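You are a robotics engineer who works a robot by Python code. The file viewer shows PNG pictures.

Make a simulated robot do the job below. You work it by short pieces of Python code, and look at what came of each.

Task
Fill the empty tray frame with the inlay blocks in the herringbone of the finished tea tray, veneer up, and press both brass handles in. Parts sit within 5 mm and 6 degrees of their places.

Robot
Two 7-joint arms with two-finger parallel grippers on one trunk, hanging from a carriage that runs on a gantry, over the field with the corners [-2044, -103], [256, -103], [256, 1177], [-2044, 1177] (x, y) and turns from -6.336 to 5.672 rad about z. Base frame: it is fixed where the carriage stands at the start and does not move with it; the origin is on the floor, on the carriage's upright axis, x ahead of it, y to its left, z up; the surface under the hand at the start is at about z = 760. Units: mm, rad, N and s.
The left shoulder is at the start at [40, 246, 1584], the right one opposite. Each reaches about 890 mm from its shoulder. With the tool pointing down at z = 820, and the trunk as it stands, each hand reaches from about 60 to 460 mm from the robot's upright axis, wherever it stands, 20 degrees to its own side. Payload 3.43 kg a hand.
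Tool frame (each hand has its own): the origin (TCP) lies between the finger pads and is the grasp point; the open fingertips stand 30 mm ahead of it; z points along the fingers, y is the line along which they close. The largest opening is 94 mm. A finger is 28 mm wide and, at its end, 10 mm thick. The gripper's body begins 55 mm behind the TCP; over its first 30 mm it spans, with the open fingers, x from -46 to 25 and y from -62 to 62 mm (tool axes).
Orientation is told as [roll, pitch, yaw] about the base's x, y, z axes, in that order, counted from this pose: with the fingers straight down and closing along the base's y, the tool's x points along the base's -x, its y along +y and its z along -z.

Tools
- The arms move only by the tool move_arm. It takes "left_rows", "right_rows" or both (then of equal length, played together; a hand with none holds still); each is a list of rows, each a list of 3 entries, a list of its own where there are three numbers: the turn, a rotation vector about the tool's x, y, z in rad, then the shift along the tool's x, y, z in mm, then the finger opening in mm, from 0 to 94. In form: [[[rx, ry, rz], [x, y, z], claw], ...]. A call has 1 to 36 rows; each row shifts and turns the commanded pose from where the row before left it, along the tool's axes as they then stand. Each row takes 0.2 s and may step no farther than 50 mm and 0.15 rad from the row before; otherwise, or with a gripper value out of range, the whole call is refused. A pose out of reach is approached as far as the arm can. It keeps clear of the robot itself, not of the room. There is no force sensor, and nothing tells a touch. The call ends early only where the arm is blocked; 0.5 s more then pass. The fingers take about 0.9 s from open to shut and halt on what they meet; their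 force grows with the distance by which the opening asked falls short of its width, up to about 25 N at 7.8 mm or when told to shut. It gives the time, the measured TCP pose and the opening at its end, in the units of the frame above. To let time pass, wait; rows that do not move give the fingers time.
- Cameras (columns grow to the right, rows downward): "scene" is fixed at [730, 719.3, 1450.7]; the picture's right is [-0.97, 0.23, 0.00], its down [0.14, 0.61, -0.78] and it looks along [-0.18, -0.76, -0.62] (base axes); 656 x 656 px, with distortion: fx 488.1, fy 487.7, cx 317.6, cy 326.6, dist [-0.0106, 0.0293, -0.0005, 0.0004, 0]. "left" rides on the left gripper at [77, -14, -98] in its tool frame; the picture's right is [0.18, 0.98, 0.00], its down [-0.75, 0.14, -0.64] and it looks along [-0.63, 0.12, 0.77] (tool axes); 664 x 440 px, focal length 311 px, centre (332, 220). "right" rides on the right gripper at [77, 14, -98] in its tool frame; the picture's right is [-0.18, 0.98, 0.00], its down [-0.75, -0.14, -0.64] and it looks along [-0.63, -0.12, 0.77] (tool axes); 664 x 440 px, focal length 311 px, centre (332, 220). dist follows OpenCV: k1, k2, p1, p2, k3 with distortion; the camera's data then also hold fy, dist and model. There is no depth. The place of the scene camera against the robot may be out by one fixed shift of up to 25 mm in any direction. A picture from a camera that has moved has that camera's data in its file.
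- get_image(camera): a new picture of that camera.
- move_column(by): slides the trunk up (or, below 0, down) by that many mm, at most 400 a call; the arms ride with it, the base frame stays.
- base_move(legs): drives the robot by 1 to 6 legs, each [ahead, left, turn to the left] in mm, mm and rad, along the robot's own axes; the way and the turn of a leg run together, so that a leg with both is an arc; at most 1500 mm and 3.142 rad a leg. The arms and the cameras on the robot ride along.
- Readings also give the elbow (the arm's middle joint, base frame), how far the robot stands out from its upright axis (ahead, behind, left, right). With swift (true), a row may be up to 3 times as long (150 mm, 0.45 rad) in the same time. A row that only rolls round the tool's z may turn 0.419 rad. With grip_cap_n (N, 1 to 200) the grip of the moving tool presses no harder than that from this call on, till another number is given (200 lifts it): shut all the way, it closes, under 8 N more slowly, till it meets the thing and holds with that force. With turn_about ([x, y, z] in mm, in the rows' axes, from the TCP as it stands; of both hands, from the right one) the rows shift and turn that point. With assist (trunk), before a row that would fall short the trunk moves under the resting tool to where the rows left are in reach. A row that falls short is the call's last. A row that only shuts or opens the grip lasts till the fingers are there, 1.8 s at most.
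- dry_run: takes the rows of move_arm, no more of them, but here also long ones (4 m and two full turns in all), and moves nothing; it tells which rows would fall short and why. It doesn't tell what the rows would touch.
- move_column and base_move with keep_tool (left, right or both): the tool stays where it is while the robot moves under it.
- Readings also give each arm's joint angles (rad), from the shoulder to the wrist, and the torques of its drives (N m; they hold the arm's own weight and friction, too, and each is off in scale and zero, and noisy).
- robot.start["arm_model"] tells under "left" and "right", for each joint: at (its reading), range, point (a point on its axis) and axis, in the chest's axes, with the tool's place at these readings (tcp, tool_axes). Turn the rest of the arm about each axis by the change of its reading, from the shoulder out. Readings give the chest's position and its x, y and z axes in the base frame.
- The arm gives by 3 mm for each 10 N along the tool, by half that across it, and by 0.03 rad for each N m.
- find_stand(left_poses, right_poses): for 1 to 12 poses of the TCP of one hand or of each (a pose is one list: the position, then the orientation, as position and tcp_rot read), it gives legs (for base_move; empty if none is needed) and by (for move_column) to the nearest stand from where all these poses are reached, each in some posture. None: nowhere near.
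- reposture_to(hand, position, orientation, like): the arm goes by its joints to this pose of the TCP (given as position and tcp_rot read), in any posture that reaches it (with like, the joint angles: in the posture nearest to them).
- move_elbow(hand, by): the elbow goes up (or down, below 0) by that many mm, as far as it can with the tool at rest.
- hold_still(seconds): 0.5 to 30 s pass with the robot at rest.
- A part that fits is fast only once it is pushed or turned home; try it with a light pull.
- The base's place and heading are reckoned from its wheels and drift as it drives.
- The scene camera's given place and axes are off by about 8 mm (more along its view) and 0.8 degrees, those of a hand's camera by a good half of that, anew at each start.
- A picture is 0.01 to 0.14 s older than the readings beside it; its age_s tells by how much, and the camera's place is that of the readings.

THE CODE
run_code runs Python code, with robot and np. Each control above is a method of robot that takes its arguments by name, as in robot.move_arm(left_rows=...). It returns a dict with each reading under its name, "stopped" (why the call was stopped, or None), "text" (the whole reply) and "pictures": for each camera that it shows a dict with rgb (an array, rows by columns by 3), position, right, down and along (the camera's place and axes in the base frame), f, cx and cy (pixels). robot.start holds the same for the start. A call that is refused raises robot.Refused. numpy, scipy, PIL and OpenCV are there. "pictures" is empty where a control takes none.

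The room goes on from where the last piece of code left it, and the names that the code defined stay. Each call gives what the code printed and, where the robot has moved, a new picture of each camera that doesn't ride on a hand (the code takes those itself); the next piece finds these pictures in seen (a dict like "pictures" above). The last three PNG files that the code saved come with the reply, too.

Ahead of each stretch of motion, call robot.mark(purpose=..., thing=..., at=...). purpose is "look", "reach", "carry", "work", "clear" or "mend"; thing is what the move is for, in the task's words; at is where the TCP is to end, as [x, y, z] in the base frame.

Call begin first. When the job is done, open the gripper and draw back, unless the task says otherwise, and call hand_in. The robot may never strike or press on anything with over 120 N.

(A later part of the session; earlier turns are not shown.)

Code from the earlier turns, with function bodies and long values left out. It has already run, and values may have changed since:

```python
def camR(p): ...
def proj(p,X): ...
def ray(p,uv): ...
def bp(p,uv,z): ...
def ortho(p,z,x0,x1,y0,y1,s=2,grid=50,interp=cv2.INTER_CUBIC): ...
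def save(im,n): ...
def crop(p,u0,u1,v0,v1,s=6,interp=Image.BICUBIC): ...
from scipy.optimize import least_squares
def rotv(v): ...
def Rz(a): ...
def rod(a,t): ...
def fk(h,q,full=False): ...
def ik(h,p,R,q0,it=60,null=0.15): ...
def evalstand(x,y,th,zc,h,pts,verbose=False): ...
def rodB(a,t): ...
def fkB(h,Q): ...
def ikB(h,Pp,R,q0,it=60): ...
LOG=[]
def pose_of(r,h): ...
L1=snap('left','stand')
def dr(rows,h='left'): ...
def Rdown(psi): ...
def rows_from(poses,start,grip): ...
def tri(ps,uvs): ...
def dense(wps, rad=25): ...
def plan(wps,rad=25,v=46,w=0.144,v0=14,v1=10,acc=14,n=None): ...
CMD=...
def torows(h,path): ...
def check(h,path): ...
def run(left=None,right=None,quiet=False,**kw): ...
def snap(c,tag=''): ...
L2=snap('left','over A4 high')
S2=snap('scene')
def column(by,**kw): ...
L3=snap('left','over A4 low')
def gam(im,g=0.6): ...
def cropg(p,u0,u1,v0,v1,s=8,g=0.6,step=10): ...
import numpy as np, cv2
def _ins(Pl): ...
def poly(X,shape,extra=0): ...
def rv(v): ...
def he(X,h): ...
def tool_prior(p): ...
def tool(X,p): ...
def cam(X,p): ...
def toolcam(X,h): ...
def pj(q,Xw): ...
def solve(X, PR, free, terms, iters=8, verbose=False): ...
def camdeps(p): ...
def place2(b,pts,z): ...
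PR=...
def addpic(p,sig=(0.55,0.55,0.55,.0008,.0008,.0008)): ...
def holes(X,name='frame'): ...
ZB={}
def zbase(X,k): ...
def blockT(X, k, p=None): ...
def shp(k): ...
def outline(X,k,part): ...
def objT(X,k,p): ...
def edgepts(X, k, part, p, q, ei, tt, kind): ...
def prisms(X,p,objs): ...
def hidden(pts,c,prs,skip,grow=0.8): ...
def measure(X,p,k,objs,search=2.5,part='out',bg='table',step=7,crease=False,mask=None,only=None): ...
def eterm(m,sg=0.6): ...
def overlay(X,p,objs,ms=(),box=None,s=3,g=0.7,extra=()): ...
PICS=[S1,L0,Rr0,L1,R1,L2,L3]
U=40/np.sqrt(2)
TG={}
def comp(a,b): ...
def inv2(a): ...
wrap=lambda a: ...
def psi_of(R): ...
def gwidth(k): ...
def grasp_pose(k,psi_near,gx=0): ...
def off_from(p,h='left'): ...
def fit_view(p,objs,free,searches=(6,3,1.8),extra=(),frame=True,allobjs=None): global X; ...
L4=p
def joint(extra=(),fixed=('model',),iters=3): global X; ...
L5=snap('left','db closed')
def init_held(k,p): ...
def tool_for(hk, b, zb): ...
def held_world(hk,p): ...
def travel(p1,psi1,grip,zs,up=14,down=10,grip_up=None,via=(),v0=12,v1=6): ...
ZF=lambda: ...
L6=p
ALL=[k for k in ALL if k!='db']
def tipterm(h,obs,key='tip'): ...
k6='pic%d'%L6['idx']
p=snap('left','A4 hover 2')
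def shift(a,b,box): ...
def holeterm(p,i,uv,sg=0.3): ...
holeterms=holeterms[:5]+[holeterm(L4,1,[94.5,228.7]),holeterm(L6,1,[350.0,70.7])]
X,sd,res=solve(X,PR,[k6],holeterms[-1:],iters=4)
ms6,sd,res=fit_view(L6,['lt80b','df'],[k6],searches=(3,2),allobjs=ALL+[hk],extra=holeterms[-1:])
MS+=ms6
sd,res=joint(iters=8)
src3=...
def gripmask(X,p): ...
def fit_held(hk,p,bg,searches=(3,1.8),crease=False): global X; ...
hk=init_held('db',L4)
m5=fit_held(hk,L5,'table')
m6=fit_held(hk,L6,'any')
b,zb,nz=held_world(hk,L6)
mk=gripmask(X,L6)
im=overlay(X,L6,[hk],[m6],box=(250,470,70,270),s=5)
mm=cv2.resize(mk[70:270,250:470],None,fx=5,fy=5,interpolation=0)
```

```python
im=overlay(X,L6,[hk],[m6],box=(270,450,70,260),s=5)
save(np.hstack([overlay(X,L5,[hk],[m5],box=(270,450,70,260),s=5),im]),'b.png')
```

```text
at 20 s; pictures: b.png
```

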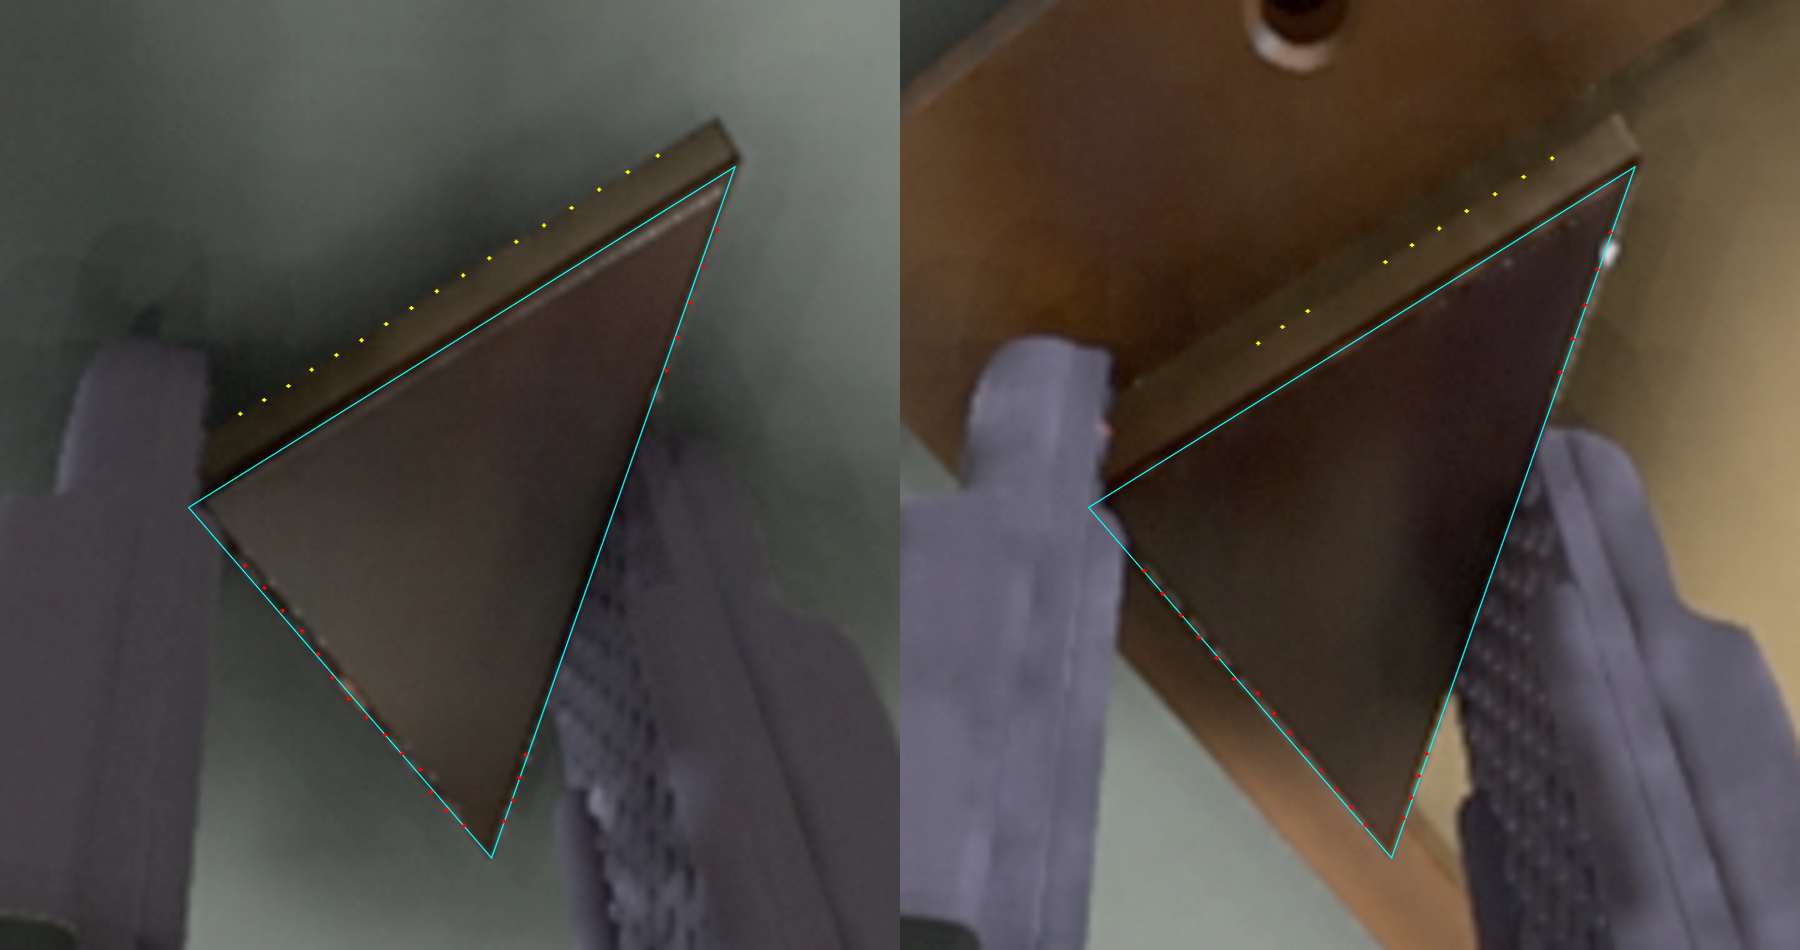

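```python
X[hk]=np.array([2.85,0,0,25.3,0,0])
XS=dict(A=-0.4,B=-0.9,C=-1.4,D=-1.2)
def target(n):   # in the frame's axes, counted from its -x wall
    return TG[n]+[-X['fin'][0]+0.6+5*U+XS[n[0]],0,0]
def err_to(n,hk,p,tg=None):
    b,zb,nz=held_world(hk,p); e=comp(inv2(X['frame']),b)-(target(n) if tg is None else tg); e[2]=wrap(e[2]); return e,zb-ZF(),nz
def cmd_for(n,hk,p,h,tg=None,dxy=(0,0)):
    # commanded pose that brings the held block to its place, bottom h over the floor, from what picture p shows
    b,zb,nz=held_world(hk,p); tb=comp(X['frame'],(target(n) if tg is None else tg)+[dxy[0],dxy[1],0]); da=wrap(tb[2]-b[2])
    t,R=tool(X,p); t2=np.r_[tb[:2]+Rz(da)[:2,:2]@(t[:2]-b[:2]),t[2]+ZF()+h-zb]; c=p['cmd']['left']
    return (c[0]+t2-t,Rz(da)@c[1],c[2])
print(err_to('A4',hk,L6))
c=cmd_for('A4',hk,L6,8.0)
r=run(plan([CMD['left'],c],v0=5,v1=3,acc=3))
def snapfit(tag,objs=(),prev=None,searches=(4,2.5,1.8),occ=()):
    p=snap('left',tag); addpic(p,(.8,.8,.55,.0008,.0008,.001)); k='pic%d'%p['idx']
    if prev is not None:
        t0,R0_=tool(X,prev); t=t0+p['cmd']['left'][0]-prev['cmd']['left'][0]; X[k][:3]=t-tool_prior(p)[0]
    ms,sd,res=fit_view(p,list(objs),[k],searches=searches,allobjs=ALL+list(occ))
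    print(tag,'pic',X[k].round(4),'sd',sd[k][:3].round(2),[(m['k'],len(r_),float(np.median(np.abs(r_)).round(2))) for m,r_ in zip(ms,res)])
    p['ms']=ms; return p
L7=snapfit('A4 low',['lt80b','df'],prev=L6,occ=[hk])
print(err_to('A4',hk,L7))
save(overlay(X,L7,[hk,'frame'],L7['ms'],box=(200,600,0,290),s=4),'b.png')
```

```text
(array([-0.85272744,  2.29440467, -0.00285768]), np.float64(14.270078265619645), array([-0.00053642,  0.00117595,  0.99999916]))
left t 20.5 n 2 cmd [437.6 -89.6 809.6] d [-1.5  1.3  0.5] drot [-0.003 -0.003  0.001] w 37.9 q [-0.405, 0.133, -0.281, 2.012, 0.344, -1.588, 0.826] chest [253.7, 206.3, 1345.4] {"left joints allow a turn about the tool's z of": [4.363, -2.793]}
A4 low pic [-0.4784  0.6839  0.4629  0.0003  0.0001 -0.0003] sd [0.05 0.18 0.14] [('lt80b', 11, 0.13), ('df', 6, 0.19), ('frame', 14, 0.11), ('frame', 36, 0.17)]
(array([0.02163518, 0.16947003, 0.00674016]), np.float64(7.540617573811119), array([-0.00160166,  0.001718  ,  0.99999724]))
at 21 s; pictures: scene, b.png
```

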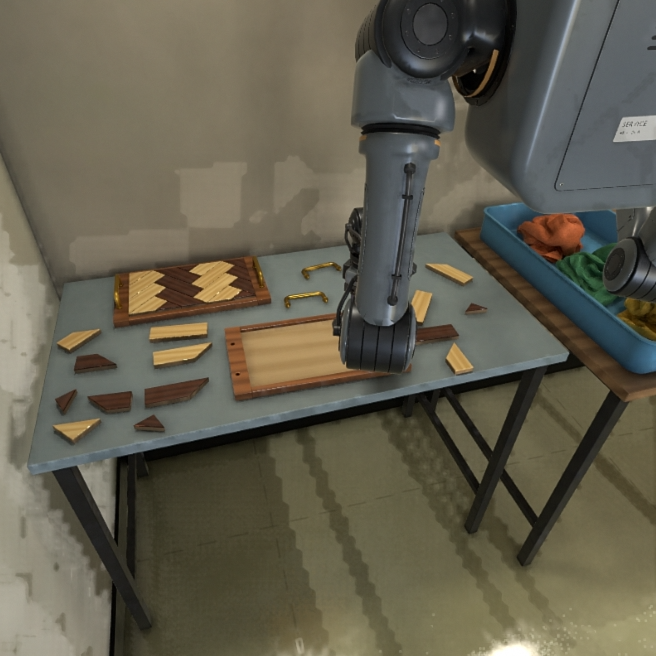

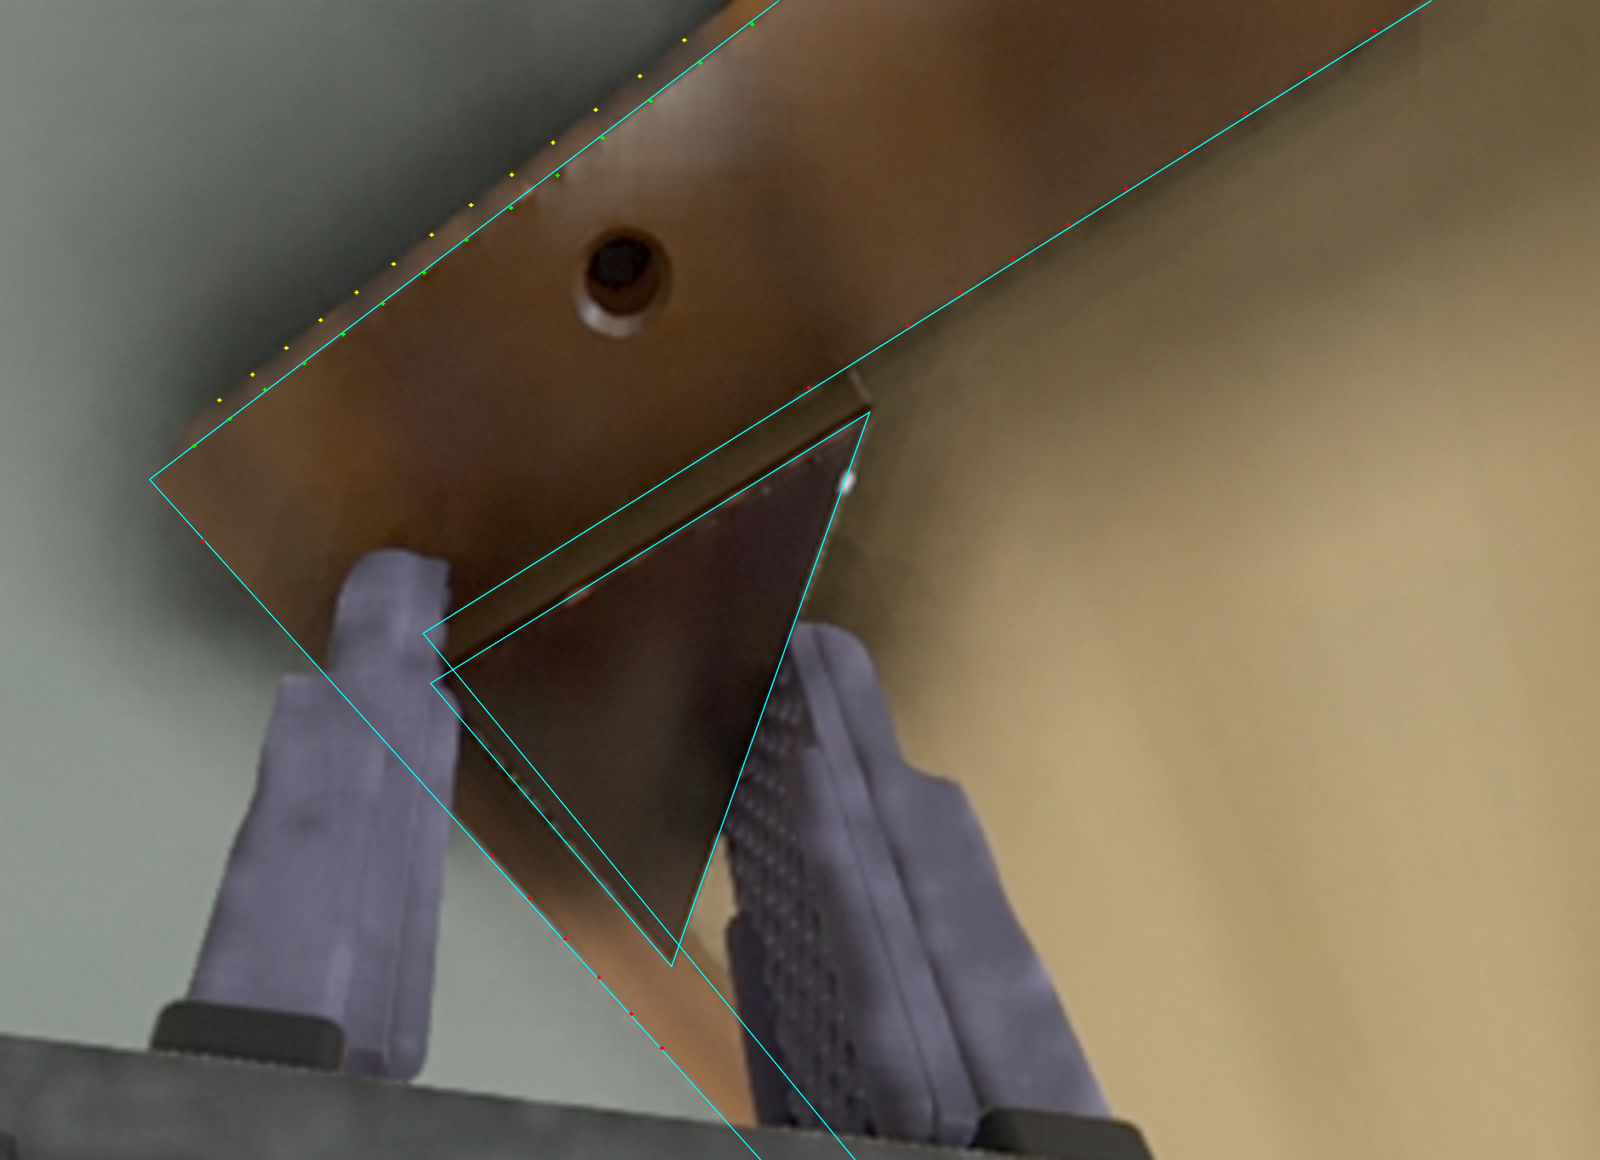

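```python
c=cmd_for('A4',hk,L7,2.4,dxy=(0.2,0))
r=run(plan([CMD['left'],c],v0=4,v1=2,acc=2))
L8=snapfit('A4 in',['lt80b','df'],prev=L7,occ=[hk]); print(err_to('A4',hk,L8))
bw=held_world(hk,L8)[0]; m8=fit_held(hk,L8,'any')
im1=overlay(X,L8,[hk],[m8],box=(270,450,70,260),s=5)
save(im1,'b.png')
```

```text
left t 21.1 n 2 cmd [437.8 -89.8 804.5] d [-2.   1.4  2. ] drot [-0.001  0.001  0.001] w 37.9 q [-0.407, 0.124, -0.274, 2.004, 0.339, -1.578, 0.812] chest [253.8, 206.4, 1345.5] {"left joints allow a turn about the tool's z of": [4.887, -2.967]}
A4 in pic [-0.7097  0.7625  0.8391 -0.0002  0.0005 -0.0007] sd [0.04 0.17 0.14] [('lt80b', 9, 0.19), ('df', 5, 0.02), ('frame', 18, 0.08), ('frame', 36, 0.17)]
(array([ 0.09337449,  0.30063691, -0.00230231]), np.float64(4.789184569668123), array([0.00068729, 0.00121586, 0.99999902]))
held:db [ 3.271 -0.278 -0.006 24.684  0.001  0.   ] [0.227 0.096 0.003 0.295 0.006 0.005] 31 0.38
at 21 s; pictures: scene, b.png
```

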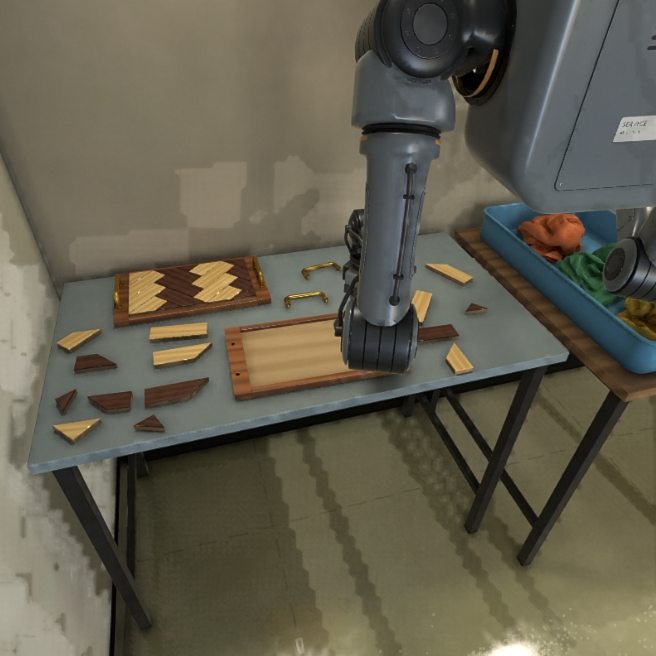

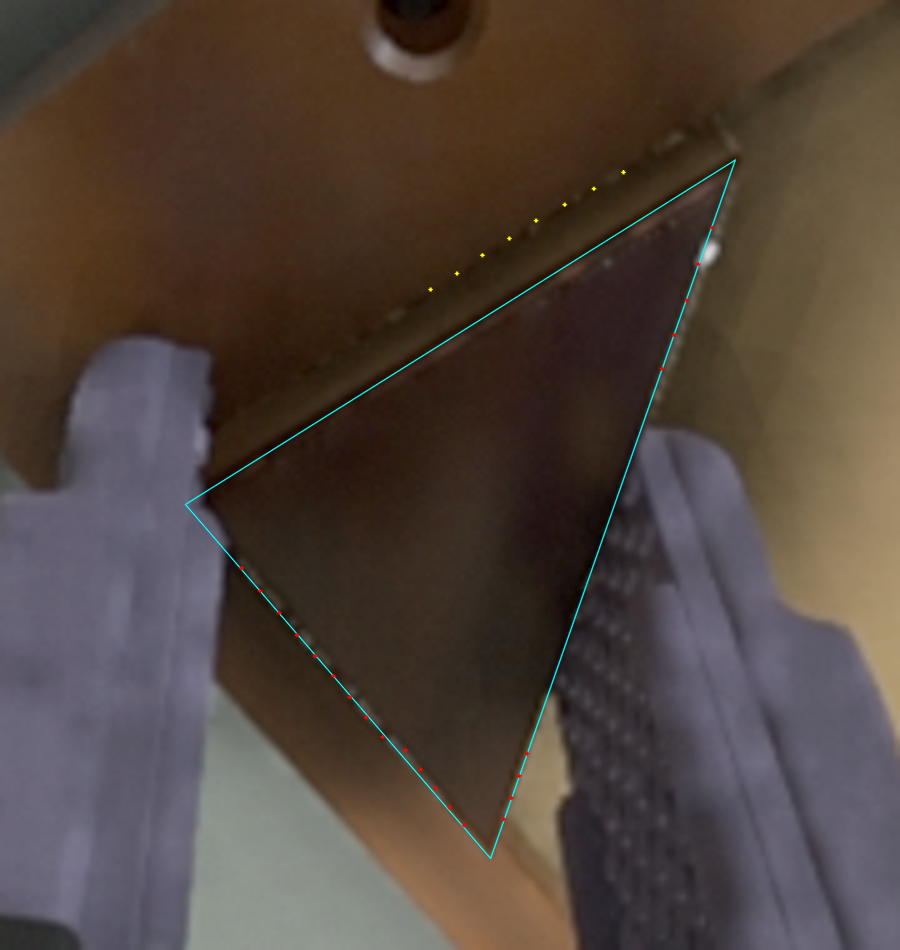

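```python
for p in (L4,L5,L6,L7,L8):
    r_=p['read']; print(p['tag'],r_['left_joint torques'],r_['left_position'],p['position'],(tool(X,p)[0]-p['cmd']['left'][0]).round(2))
save(np.hstack([cropg(p,290,440,50,200,6,g=0.45) for p in (L7,L8)]),'b.png')
```

```text
db grasp [6.52, -1.21, 0.06, 7.46, -0.13, -0.07, -0.01] [427.7, -190.0, 794.9] [ 504.7 -188.7  892.2] [-2.23  2.5   0.51]
db closed [6.86, -1.36, 0.13, 7.31, -0.07, -0.18, 0.0] [427.7, -189.7, 794.9] [ 504.7 -188.4  892.1] [-1.99  3.15  0.48]
A4 hover [2.1, -0.77, 0.45, 7.2, 0.0, -0.15, 0.04] [435.4, -85.4, 816.4] [370.  -41.6 913.7] [-1.98  1.7   0.72]
A4 low [1.59, -1.04, 0.59, 7.61, -0.11, -0.08, 0.0] [436.1, -88.3, 810.1] [370.9 -44.8 906.5] [-1.98  1.9   0.26]
A4 in [1.02, -0.88, 0.42, 6.24, -0.18, 0.07, -0.01] [435.8, -88.4, 806.5] [372.5 -44.2 904. ] [-2.01  2.18  2.65]
at 21 s; pictures: b.png
```

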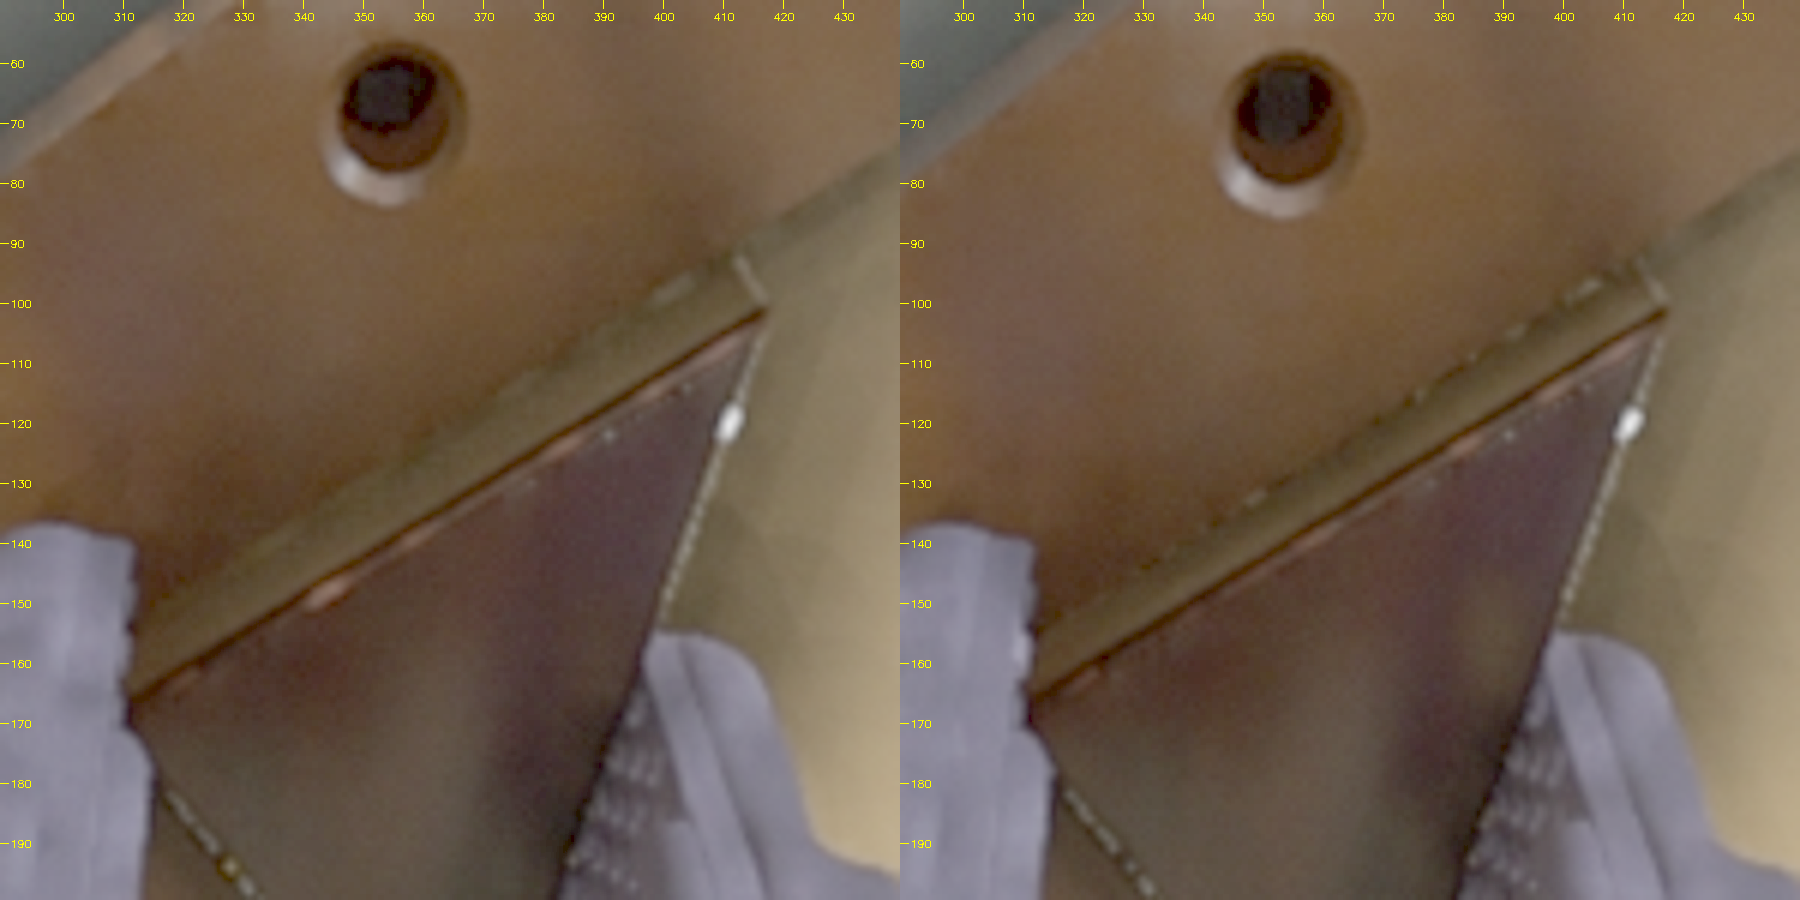

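```python
for a,b in ((L6,L7),(L7,L8)):
    print([shift(a,b,bx) for bx in ((405,418,112,128),(370,400,116,128),(355,378,215,245),(285,315,130,145),(398,425,150,165))])
save(np.hstack([cropg(p,300,400,150,275,9,g=0.45) for p in (L7,L8)]),'b.png')
```

```text
[array([-0.11, -0.07], dtype=float32), array([-0.44,  0.21], dtype=float32), array([-0.22,  0.38], dtype=float32), array([-0.22,  0.13], dtype=float32), array([-0.09, -0.39], dtype=float32)]
[array([-0.14,  0.11], dtype=float32), array([0.16, 0.3 ], dtype=float32), array([-0.13,  0.38], dtype=float32), array([0.07, 0.06], dtype=float32), array([0.25, 0.11], dtype=float32)]
at 21 s; pictures: b.png
```

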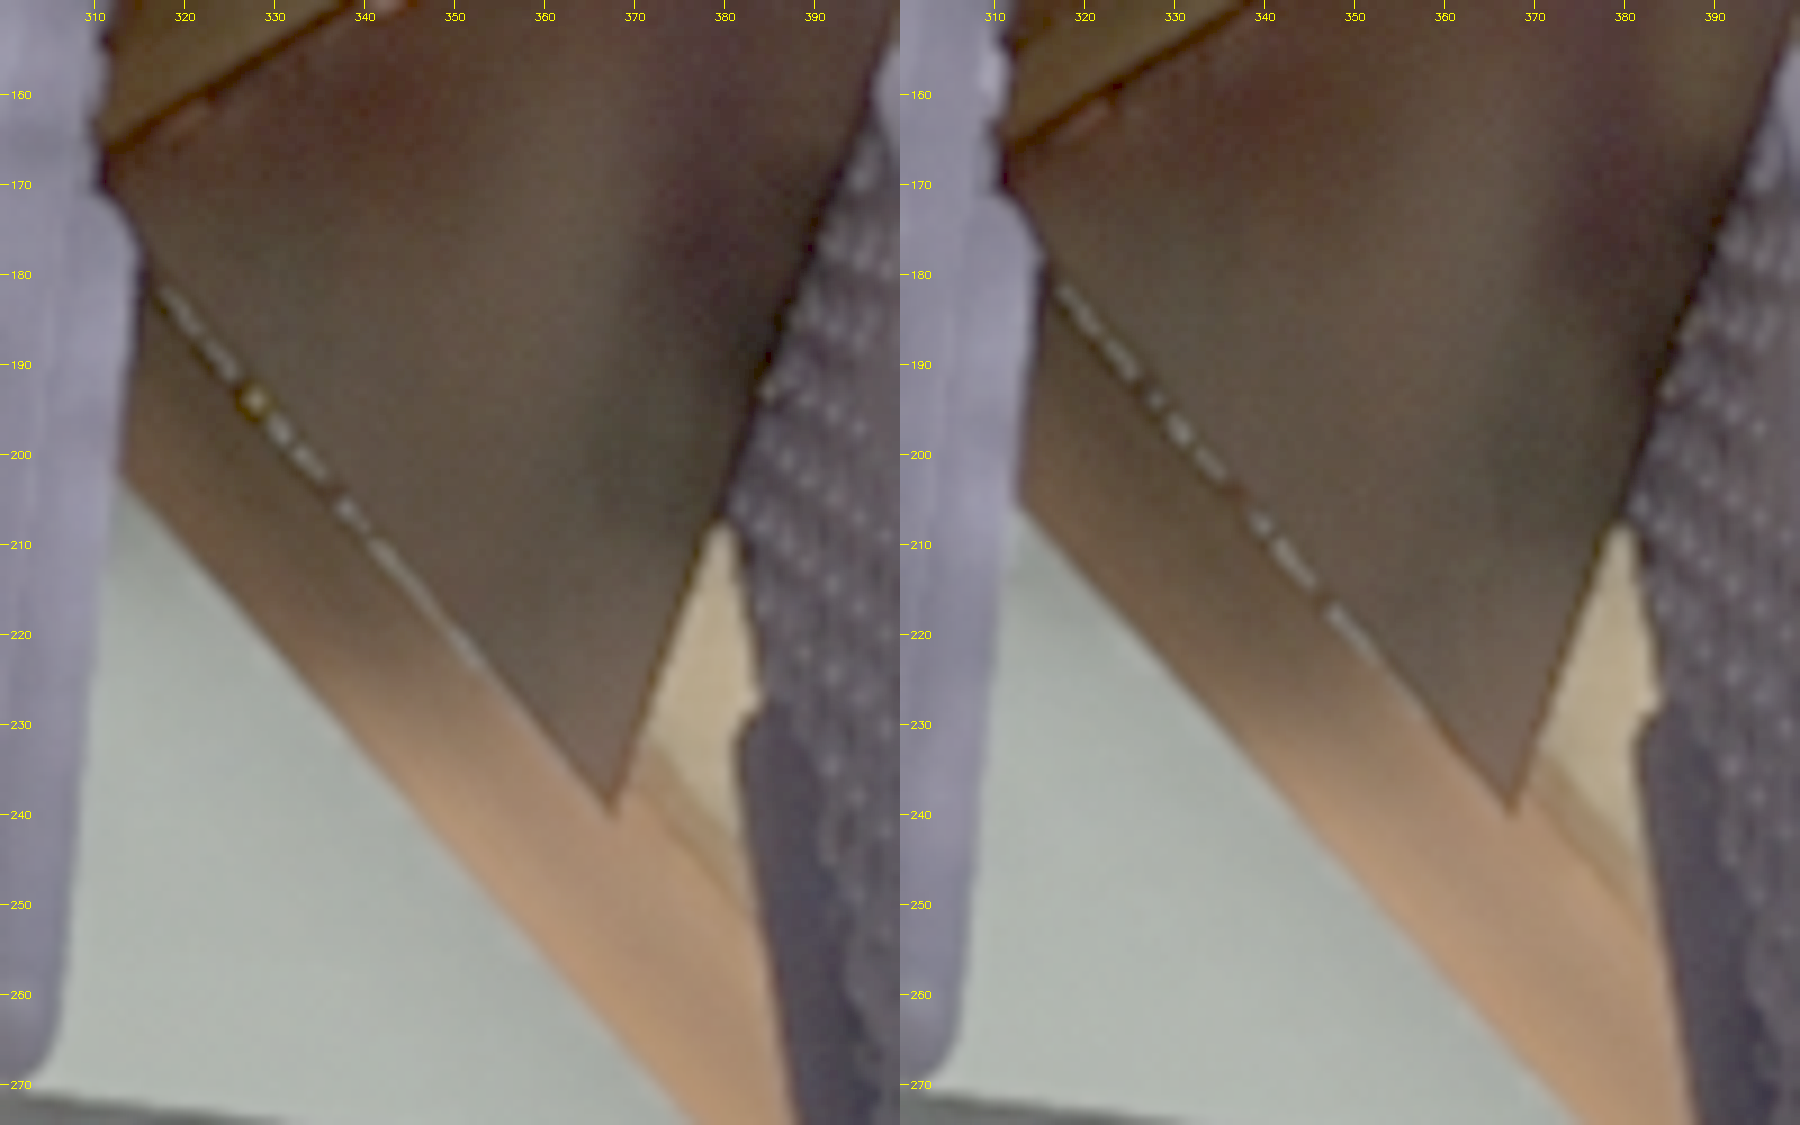

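```python
X[hk]=np.array([2.85,0,0,25.3,0,0]); bw=held_world(hk,L8)[0]
robot.mark(purpose='clear',thing='inlay block (big dark triangle)',at=[float(v) for v in tool(X,L8)[0]])
c=CMD['left']; r=run([(c[0],c[1],45.)]); print(r['left_joint torques'])
L9=snapfit('A4 open',['lt80b','df'],prev=L8,occ=[hk]); print(tool(X,L9)[0]-tool(X,L8)[0])
X['db']=bw.copy(); ZB['db']='floor'; ALL.append('db')
save(np.hstack([overlay(X,L9,['db'],box=(290,440,60,260),s=6,g=0.45),cropg(L9,290,440,60,260,6,g=0.45)]),'b.png')
```

```text
left t 21.9 n 1 cmd [437.8 -89.8 804.5] d [-0.8  1.2  2.9] drot [-0.003  0.006  0.001] w 44.5 q [-0.41, 0.119, -0.267, 2.005, 0.337, -1.576, 0.805] chest [253.9, 206.4, 1345.4] {"left joints allow a turn about the tool's z of": [4.887, -2.967]}
[2.05, -1.02, 0.45, 6.08, -0.22, 0.09, -0.01]
A4 open pic [-0.4865  0.7517  0.4391  0.0001 -0.0001 -0.0005] sd [0.04 0.15 0.13] [('lt80b', 9, 0.09), ('df', 5, 0.13), ('frame', 23, 0.09), ('frame', 37, 0.17)]
[0.70378476 0.30350022 0.09448608]
at 22 s; pictures: scene, b.png
```

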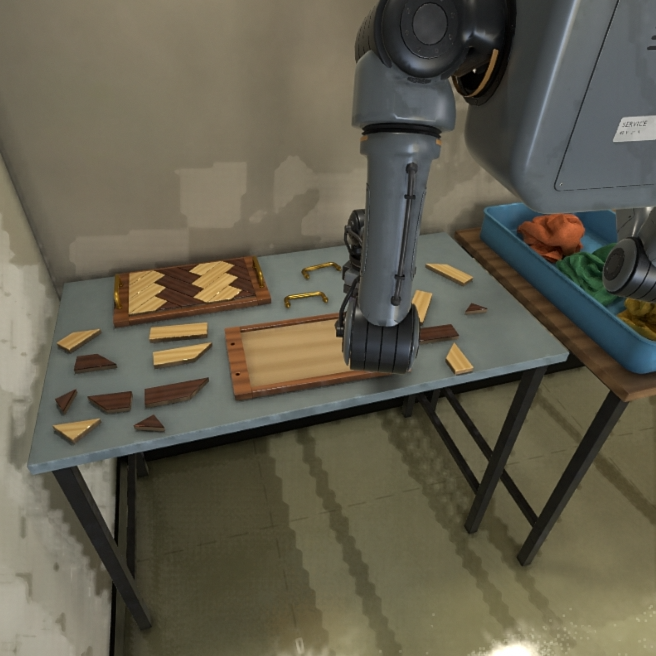

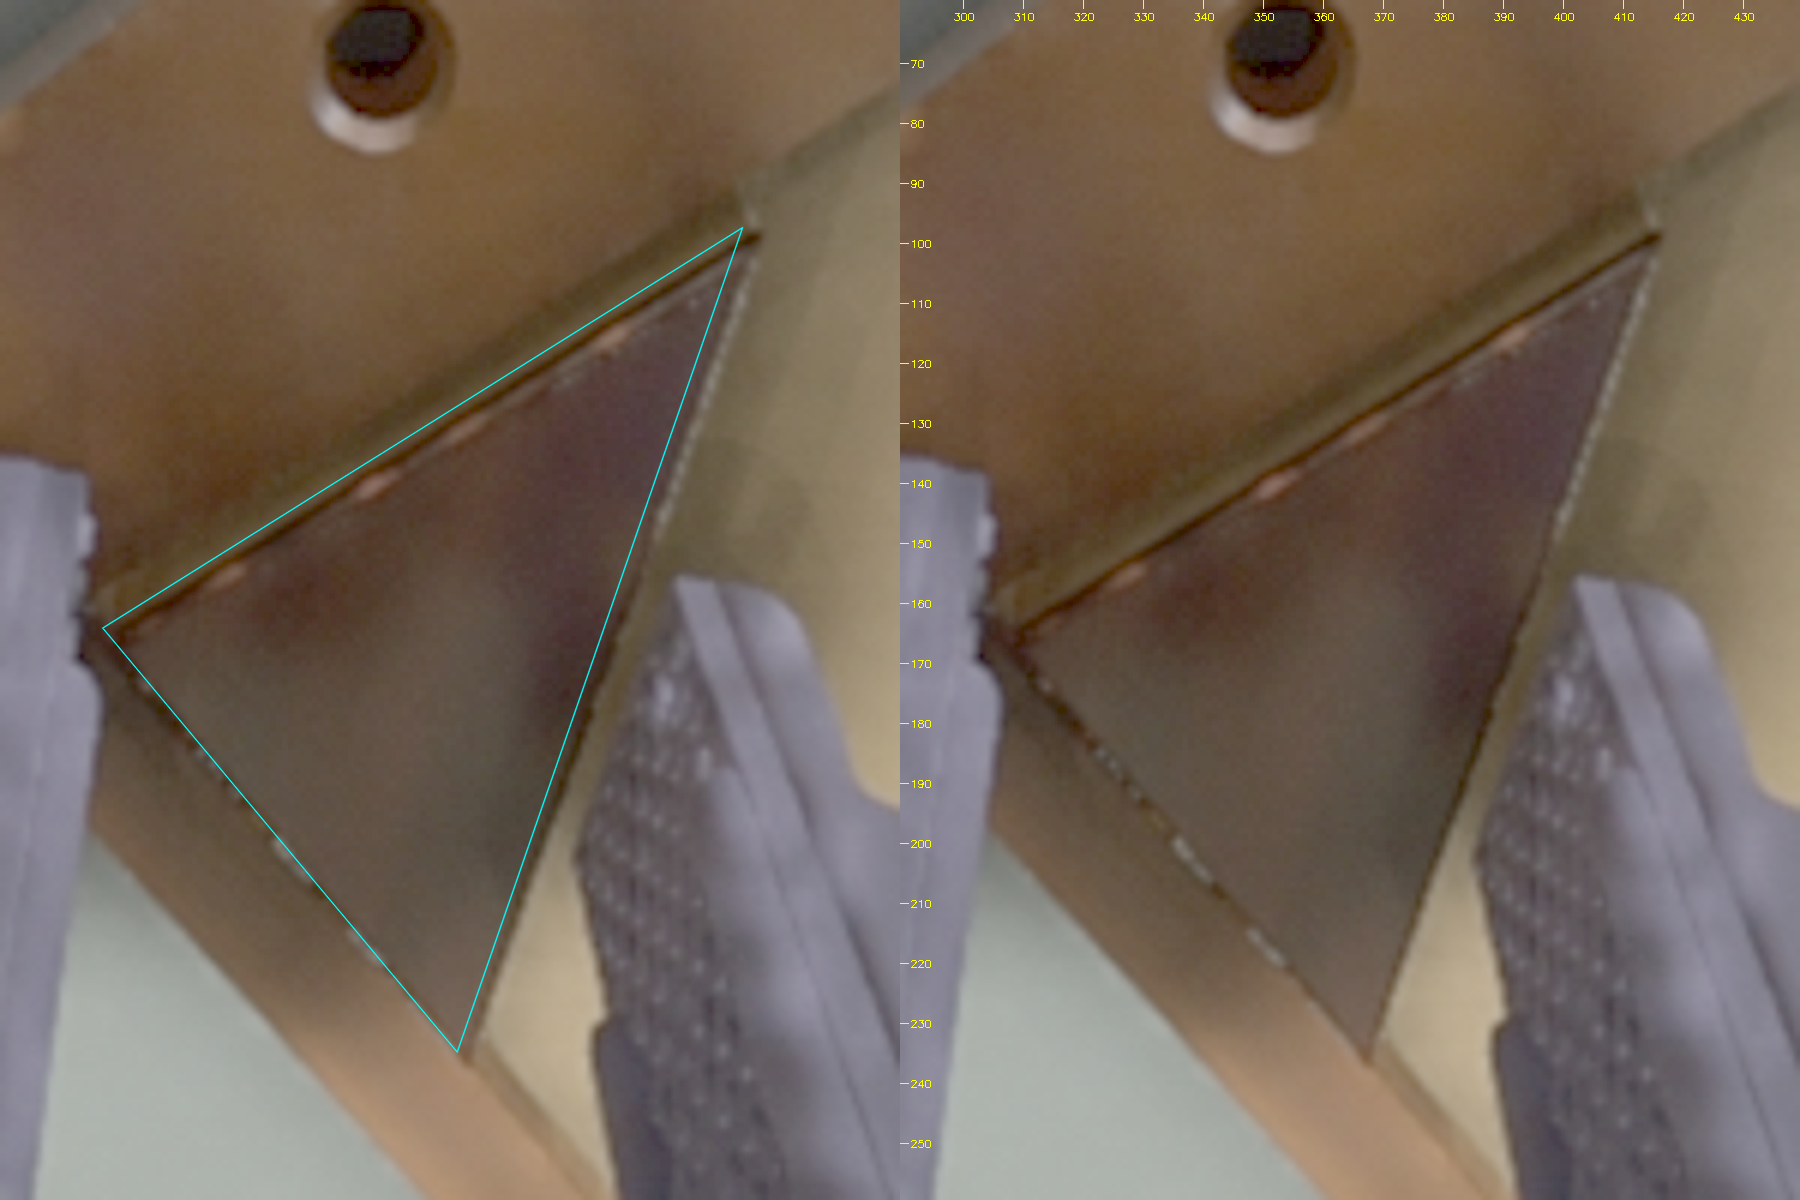

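```python
hk2='held:db:2'; X[hk2]=X[hk]+[0,0,0,3,0,0]; PR[hk2]=(X[hk2].copy(),np.array([2,2,.03,4,.003,.003]))
m=fit_held(hk2,L9,'any',searches=(3,2,1.5),crease=True); print(err_to('A4',hk2,L9))
hk3='held:db:3'; X[hk3]=X[hk].copy(); PR[hk3]=(X[hk3].copy(),np.array([2,2,.03,4,.003,.003]))
for p in (L6,L7): m_=fit_held(hk3,p,'any',searches=(2,1.5),crease=True)
# corner spacing gives the drop directly
print(np.hypot(417.5-367.3,101-240.3),np.hypot(416.3-367.3,98.5-236.8))
X['gap']=np.array([0.]); 
o=np.array([(94,-1,1,248.2,128.8),(94,1,1,451.7,164.5),(94,1,0,429.8,209.2),(58.8,-1,1,287.3,136.2),(58.8,1,1,415.8,158.2),(58.8,1,0,397.8,203.5),(44.5,-1,1,304.3,138.6),(44.5,1,1,402.0,155.0),(44.5,1,0,385.0,202.0)])
f=lambda v:(pj(toolcam(X,'left'),np.c_[np.where(o[:,2]>0,v[0],v[1]),o[:,1]*(o[:,0]+v[3])/2+v[4],np.full(len(o),v[2])])-o[:,3:]).ravel()
s_=least_squares(f,[15,-11,30,0,0]); print(s_.x.round(2),s_.fun.round(1))
save(np.hstack([cropg(LOG[0],395,450,255,335,10,g=0.7),cropg(S2,340,395,115,195,10,g=0.7),cropg(LOG[0],320,375,130,210,10,g=0.7)]),'a.png')
save(cropg(L1,430,664,0,160,8),'b.png')
```

```text
held:db:2 [ 3.043  0.266 -0.004 28.189 -0.001 -0.001] [0.218 0.101 0.003 0.409 0.003 0.003] 49 0.12
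(array([0.69895372, 0.86887636, 0.00195821]), np.float64(1.999636059203226), array([0.00344154, 0.00268941, 0.99999046]))
held:db:3 [ 2.86   0.03  -0.004 25.23  -0.001  0.   ] [0.228 0.092 0.003 0.403 0.003 0.003] 49 0.16
held:db:3 [ 3.191 -0.19  -0.006 24.502  0.     0.001] [0.263 0.102 0.003 0.429 0.003 0.003] 38 0.17
148.06934186387133 146.7238562742951
[ 14.76 -12.6   31.99   1.36   0.32] [-0.2  0.3 -0.  -0.4 -0.1 -0.4  0.6 -0.2  0.5 -0.2  0.1  0.4 -0.4  0.1 -0.3  0.5 -0.3 -0.1]
at 22 s; pictures: a.png, b.png
```

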